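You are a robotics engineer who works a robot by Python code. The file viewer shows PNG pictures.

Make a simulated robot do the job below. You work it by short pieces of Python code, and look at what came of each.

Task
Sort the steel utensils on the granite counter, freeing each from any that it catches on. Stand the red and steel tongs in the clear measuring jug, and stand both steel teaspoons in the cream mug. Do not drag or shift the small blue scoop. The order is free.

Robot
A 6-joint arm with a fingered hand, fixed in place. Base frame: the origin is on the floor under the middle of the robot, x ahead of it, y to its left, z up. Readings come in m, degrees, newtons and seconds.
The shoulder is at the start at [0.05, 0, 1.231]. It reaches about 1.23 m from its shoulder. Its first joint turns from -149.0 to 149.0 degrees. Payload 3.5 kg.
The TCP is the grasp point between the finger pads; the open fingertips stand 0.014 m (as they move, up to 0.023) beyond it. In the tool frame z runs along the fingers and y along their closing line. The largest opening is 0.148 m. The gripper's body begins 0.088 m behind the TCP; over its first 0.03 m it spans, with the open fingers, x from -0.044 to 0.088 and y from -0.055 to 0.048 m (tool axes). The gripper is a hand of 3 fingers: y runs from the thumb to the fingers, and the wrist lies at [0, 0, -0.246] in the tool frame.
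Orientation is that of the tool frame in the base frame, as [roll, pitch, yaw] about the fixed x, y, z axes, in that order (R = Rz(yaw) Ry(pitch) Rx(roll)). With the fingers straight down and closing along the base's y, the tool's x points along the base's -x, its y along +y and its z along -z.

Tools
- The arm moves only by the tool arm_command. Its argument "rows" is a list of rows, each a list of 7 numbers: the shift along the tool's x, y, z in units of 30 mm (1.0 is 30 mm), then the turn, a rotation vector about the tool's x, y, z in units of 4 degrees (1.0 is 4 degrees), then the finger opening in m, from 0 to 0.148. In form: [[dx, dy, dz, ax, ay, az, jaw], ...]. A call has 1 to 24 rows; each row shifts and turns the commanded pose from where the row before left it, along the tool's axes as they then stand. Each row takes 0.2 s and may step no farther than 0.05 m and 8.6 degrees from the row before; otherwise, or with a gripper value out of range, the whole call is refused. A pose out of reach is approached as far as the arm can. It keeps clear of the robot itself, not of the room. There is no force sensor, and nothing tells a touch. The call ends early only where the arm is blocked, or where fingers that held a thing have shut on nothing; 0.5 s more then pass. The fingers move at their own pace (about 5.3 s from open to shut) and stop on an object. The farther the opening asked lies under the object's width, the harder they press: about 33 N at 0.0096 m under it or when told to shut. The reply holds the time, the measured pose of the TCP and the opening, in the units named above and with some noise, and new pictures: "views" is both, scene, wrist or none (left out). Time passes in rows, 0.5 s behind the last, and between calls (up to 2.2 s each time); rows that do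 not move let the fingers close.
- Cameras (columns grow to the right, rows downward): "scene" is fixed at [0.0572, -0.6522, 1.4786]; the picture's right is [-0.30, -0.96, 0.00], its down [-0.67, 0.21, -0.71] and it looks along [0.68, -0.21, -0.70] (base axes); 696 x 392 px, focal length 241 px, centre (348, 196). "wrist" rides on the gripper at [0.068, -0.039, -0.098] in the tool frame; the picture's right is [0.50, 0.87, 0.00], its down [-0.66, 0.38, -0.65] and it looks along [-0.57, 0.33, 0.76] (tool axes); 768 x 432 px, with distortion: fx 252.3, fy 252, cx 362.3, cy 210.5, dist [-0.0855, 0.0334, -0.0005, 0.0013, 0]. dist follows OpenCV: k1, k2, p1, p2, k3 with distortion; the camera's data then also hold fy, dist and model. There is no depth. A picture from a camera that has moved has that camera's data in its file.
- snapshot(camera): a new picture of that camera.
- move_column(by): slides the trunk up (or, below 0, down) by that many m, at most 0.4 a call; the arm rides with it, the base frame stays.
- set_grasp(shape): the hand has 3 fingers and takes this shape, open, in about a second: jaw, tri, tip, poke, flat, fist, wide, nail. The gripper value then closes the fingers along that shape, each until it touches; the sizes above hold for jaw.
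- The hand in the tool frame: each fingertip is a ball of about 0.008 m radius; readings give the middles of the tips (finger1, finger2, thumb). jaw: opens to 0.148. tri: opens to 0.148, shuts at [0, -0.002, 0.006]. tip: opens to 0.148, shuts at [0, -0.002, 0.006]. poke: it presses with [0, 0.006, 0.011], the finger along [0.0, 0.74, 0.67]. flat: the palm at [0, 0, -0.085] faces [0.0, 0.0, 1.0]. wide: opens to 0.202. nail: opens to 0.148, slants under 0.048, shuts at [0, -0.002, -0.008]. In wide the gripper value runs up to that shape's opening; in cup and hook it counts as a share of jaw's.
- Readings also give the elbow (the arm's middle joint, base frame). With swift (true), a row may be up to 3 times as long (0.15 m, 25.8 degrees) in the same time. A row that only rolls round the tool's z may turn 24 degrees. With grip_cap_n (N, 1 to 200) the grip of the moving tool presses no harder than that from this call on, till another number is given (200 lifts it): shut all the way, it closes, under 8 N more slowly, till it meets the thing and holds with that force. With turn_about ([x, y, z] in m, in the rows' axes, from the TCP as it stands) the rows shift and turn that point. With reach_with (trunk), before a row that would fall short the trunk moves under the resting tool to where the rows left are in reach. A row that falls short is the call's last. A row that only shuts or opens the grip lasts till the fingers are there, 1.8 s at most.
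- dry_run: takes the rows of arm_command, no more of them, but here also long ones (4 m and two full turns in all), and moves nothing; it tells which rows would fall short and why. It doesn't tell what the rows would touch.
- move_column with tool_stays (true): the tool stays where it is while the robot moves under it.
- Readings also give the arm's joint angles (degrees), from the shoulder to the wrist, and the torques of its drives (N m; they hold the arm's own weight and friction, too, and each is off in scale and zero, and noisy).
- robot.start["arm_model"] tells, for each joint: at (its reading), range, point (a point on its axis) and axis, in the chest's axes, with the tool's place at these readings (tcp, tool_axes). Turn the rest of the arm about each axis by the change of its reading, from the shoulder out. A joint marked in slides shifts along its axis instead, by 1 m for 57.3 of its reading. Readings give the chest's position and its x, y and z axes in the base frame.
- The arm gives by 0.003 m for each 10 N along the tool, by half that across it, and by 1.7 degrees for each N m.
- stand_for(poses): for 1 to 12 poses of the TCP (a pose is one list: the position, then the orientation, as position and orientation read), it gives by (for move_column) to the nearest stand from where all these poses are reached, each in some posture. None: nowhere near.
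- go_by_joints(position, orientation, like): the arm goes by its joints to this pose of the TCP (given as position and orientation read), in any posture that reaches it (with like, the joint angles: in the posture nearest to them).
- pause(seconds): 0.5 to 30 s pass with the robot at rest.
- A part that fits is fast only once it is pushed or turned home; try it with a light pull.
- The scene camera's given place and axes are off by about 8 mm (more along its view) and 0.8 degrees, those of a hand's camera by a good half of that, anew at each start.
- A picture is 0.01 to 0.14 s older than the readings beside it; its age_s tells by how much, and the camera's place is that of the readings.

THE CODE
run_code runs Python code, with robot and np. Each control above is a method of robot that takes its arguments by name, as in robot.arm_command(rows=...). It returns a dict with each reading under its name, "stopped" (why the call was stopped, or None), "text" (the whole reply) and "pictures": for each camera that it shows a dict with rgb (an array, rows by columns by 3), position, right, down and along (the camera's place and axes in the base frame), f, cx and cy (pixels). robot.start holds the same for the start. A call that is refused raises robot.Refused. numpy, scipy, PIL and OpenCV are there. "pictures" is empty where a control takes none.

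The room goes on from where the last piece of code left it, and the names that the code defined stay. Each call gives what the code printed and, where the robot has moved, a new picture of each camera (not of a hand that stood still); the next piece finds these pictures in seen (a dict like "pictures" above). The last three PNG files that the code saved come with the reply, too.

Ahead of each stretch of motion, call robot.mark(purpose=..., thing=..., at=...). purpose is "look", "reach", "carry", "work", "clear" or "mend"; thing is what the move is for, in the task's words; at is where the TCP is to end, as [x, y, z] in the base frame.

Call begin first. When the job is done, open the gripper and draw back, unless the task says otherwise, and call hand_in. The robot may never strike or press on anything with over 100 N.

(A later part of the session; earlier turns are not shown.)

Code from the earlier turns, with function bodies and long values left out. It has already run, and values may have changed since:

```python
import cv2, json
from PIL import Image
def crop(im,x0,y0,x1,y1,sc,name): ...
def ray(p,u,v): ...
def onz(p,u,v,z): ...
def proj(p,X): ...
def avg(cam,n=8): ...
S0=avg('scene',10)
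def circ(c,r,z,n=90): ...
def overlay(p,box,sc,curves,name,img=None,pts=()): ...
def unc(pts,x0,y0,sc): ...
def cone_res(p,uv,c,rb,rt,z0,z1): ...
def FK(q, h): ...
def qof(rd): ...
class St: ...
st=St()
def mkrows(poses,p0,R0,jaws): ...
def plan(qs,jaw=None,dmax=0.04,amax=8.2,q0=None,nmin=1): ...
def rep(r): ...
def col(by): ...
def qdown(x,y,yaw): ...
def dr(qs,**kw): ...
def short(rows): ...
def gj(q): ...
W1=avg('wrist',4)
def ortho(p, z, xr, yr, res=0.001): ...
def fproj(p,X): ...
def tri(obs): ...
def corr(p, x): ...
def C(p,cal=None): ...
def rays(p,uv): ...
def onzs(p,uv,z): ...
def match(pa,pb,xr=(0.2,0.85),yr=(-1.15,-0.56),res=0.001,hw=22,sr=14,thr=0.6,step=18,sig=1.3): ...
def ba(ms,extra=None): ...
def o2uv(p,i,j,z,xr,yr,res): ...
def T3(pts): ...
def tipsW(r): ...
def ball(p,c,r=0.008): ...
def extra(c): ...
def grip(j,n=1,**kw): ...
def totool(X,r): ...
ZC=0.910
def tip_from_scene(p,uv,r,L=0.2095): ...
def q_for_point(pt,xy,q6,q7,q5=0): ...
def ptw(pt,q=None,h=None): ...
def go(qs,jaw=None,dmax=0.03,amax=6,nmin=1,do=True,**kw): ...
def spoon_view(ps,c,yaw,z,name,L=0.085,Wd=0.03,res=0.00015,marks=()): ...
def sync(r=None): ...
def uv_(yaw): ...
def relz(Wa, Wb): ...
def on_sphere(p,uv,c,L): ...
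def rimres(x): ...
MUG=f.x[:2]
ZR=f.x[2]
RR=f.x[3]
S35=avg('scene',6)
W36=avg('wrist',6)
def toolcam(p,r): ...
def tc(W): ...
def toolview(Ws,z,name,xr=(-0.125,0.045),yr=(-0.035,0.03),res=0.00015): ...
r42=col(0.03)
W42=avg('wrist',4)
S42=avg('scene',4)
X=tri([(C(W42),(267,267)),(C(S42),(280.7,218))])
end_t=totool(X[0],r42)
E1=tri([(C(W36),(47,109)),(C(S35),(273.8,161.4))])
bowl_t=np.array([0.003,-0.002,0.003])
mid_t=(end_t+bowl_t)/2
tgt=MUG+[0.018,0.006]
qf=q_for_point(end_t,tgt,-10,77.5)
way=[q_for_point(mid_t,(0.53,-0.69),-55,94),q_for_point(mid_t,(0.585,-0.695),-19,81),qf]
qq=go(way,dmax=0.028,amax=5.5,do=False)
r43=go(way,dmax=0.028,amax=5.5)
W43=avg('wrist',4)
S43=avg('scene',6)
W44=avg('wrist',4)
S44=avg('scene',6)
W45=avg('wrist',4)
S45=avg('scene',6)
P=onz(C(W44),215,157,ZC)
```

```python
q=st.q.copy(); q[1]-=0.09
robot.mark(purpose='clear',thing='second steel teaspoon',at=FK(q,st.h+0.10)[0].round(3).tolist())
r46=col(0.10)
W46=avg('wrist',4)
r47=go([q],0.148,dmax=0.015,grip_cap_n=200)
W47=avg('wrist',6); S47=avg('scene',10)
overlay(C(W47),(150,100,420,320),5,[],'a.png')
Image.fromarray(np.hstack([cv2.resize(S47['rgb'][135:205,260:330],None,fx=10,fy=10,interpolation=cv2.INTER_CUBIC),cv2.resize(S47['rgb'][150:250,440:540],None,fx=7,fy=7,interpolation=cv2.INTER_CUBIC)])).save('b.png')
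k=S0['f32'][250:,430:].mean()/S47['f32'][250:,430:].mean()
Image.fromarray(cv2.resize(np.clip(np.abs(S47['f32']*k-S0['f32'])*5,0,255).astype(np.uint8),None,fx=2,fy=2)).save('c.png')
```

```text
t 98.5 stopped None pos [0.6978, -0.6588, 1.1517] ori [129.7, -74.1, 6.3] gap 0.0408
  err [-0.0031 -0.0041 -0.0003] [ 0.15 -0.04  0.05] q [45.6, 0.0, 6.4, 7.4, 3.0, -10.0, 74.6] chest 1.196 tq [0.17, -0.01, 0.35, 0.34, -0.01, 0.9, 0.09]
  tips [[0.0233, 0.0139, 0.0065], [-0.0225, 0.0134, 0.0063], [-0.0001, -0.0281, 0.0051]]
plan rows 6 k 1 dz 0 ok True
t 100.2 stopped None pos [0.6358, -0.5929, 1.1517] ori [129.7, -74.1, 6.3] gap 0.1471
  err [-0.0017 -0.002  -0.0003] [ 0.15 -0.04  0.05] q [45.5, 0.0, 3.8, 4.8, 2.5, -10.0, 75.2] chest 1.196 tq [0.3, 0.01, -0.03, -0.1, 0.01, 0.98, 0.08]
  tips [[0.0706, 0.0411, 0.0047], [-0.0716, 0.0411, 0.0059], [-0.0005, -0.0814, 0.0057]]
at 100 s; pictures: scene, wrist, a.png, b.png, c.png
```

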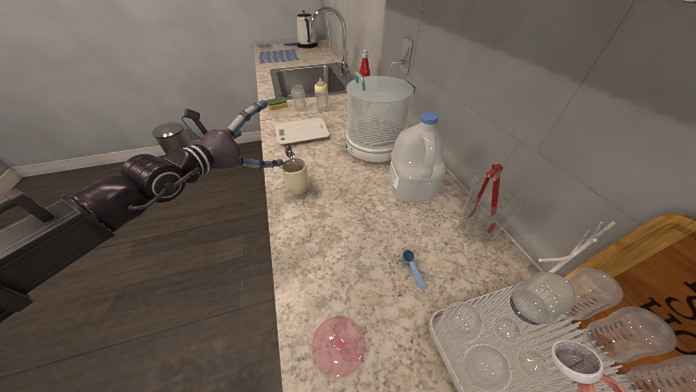

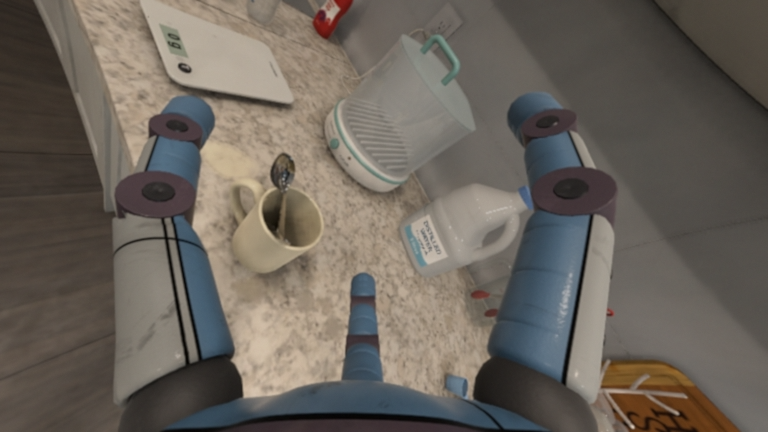

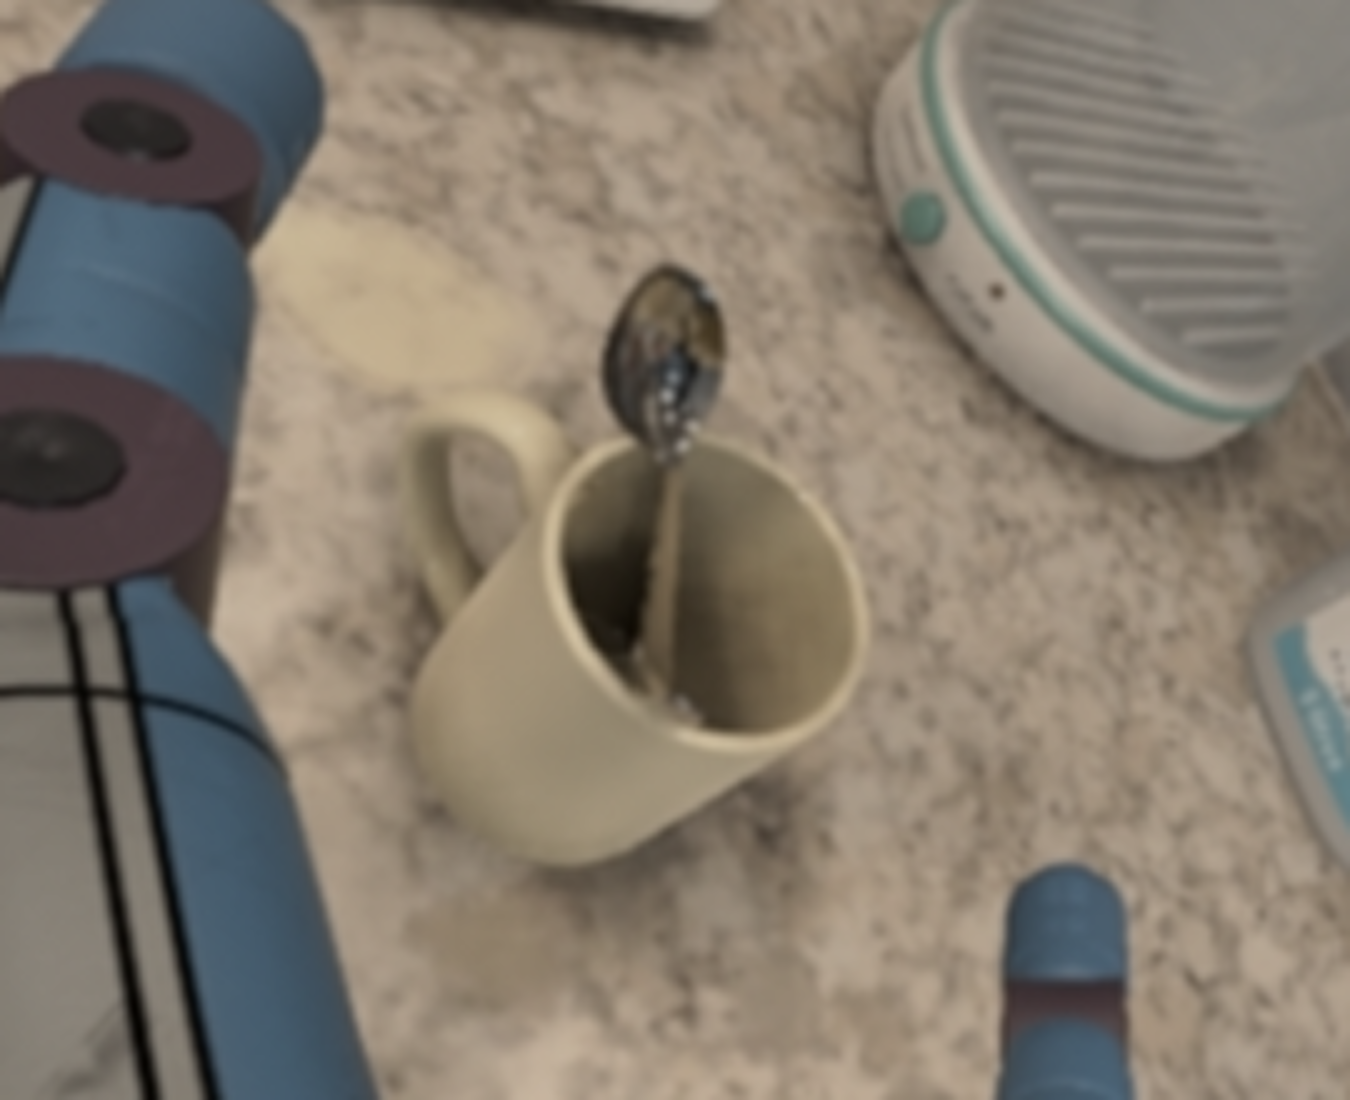

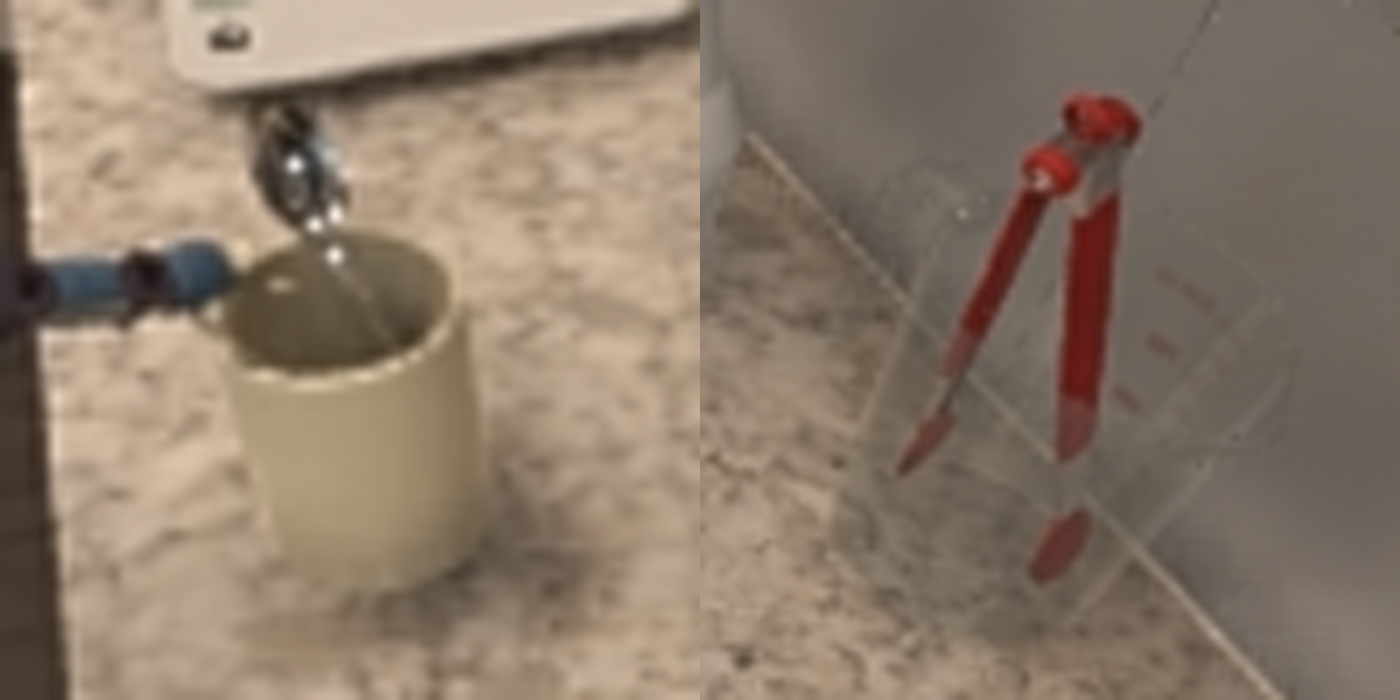

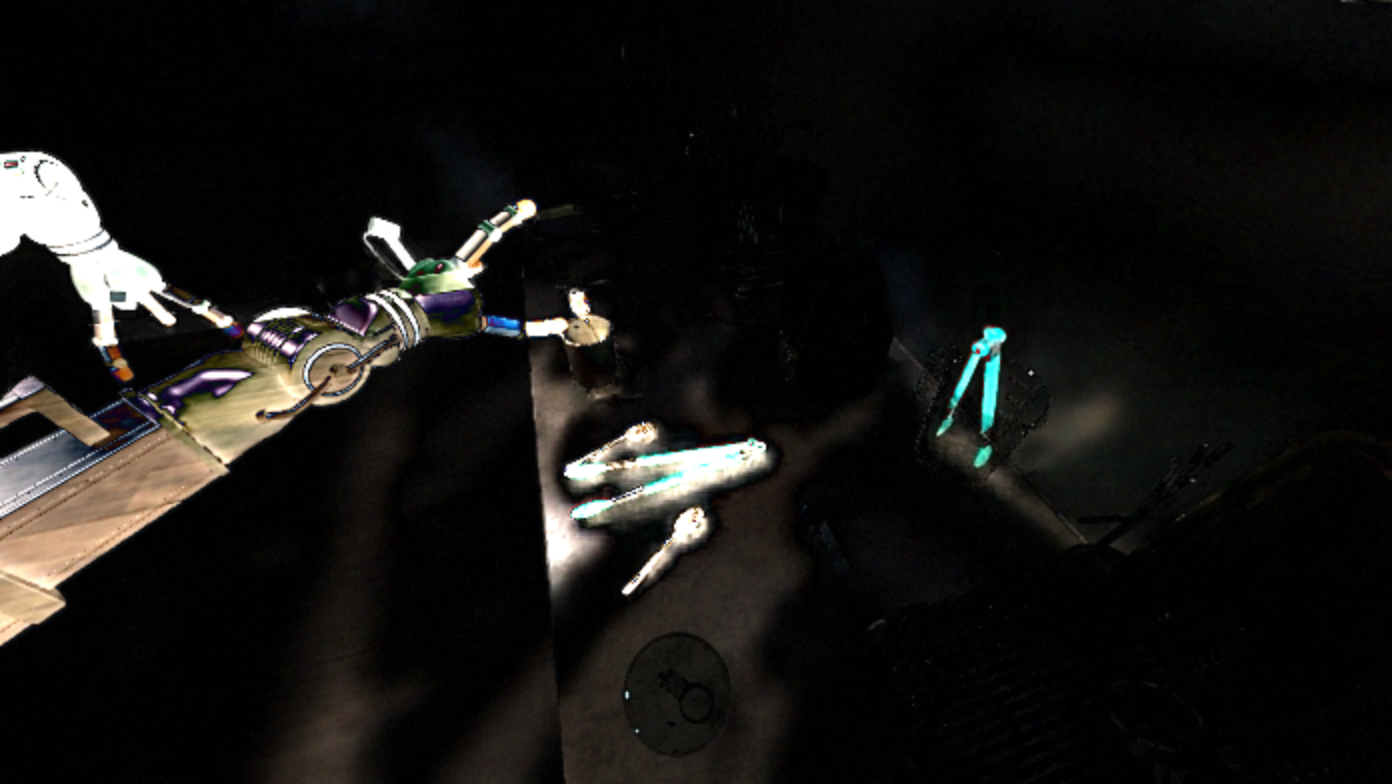

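```python
X=tri([(C(W47),(283,152.5)),(C(S47),(287.5,144.8))]); print('second spoon top',X,X[0][:2]-MUG)
print('its lower end',[(x-[*MUG,0]).round(3) for x in on_sphere(W45,(296,278),X[0],0.136)])
overlay(C(W47),(220,140,340,290),7,[],'a.png',pts=[E1[0]])
overlay(C(W46),(180,200,330,370),6,[],'b.png',pts=[E1[0]])
print(tipsW(r47).round(3))
```

```text
second spoon top (array([ 0.7425, -0.6577,  1.0399]), [0.0002, 0.0002]) [0.06020207 0.00436239]
its lower end [array([-0.01 ,  0.093,  1.115]), array([-0.002, -0.027,  0.923])]
[[ 0.631 -0.623  1.227]
 [ 0.593 -0.629  1.09 ]
 [ 0.694 -0.539  1.133]]
at 100 s; pictures: a.png, b.png
```

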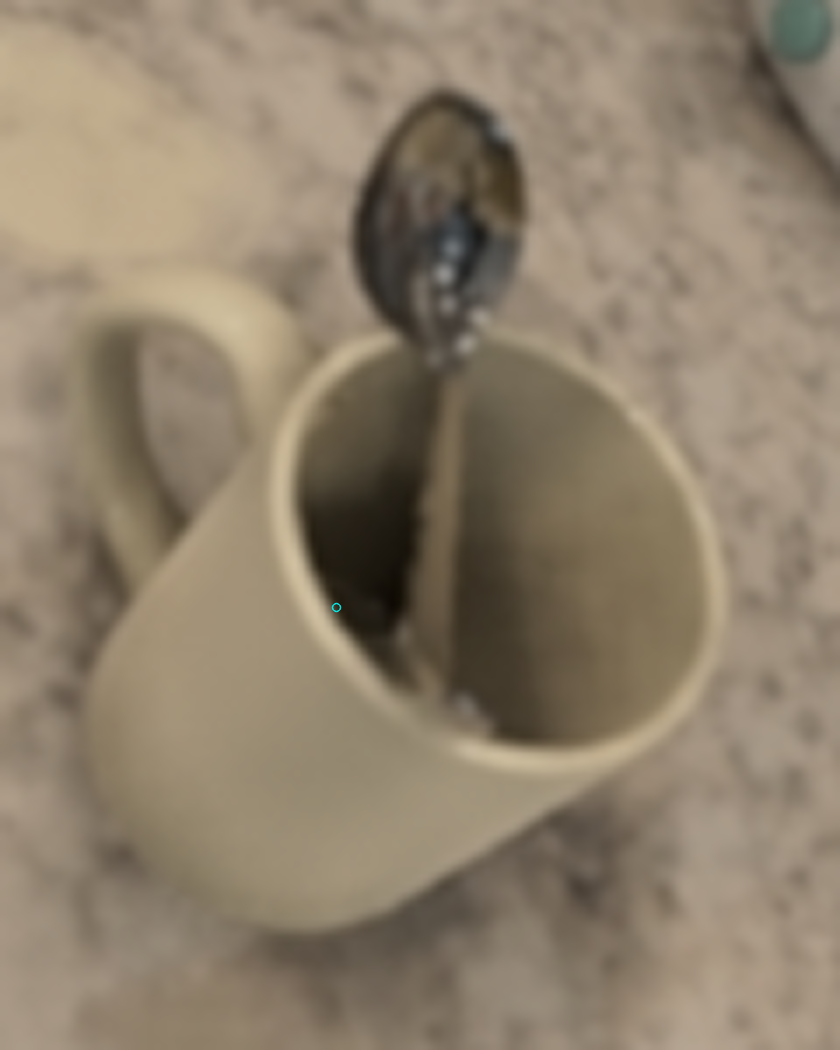

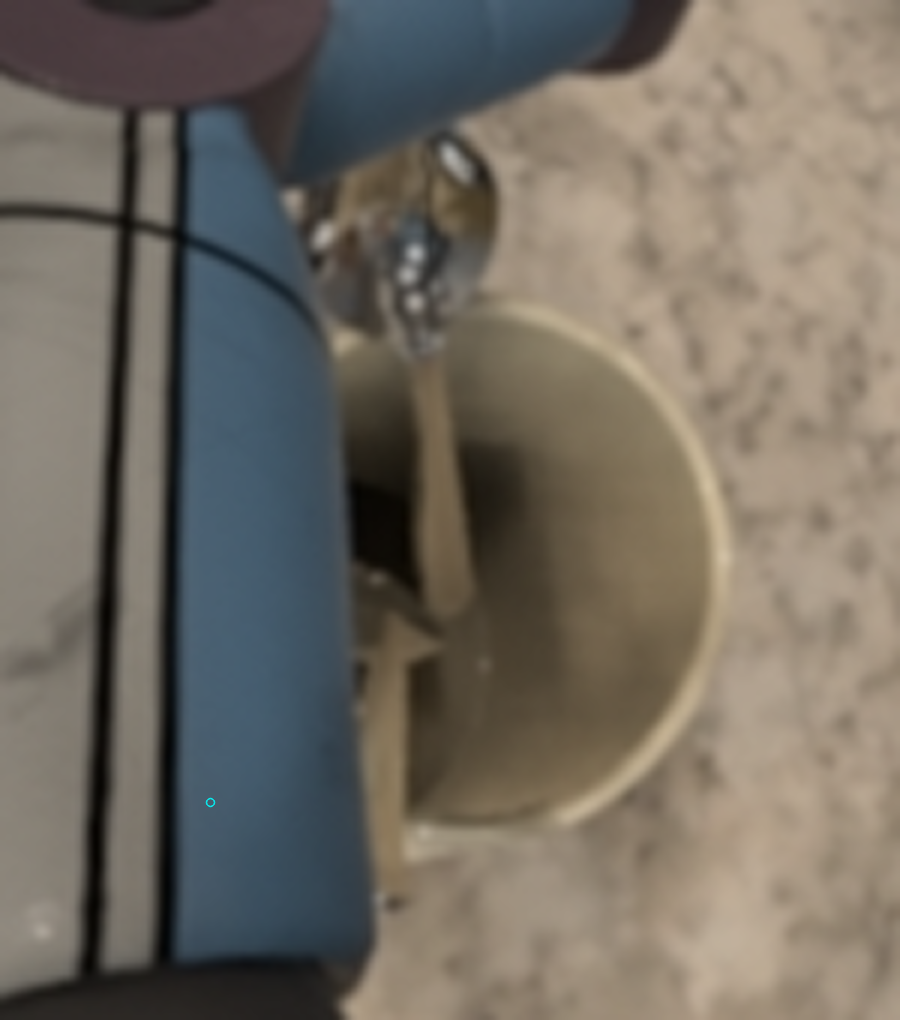

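```python
X=tri([(C(W45),(334.5,332)),(C(W46),(244,350.5)),(C(W47),(289.6,243.5))]); print(X,X[0][:2]-MUG)
print(tri([(C(W36),(47,109)),(C(W44),(333,331))]))
print(proj(C(S43),X[0]))
```

```text
(array([ 0.649 , -0.6228,  1.0376]), [0.0008, 0.0011, 0.0008]) [-0.03329793  0.03926239]
(array([ 0.656 , -0.6201,  1.0461]), [0.0049, 0.0049])
[[279.20097282 164.91182455]]
at 100 s; pictures: none, as the robot has not moved
```

Request:
hand_in()

```text
Handed in.
```

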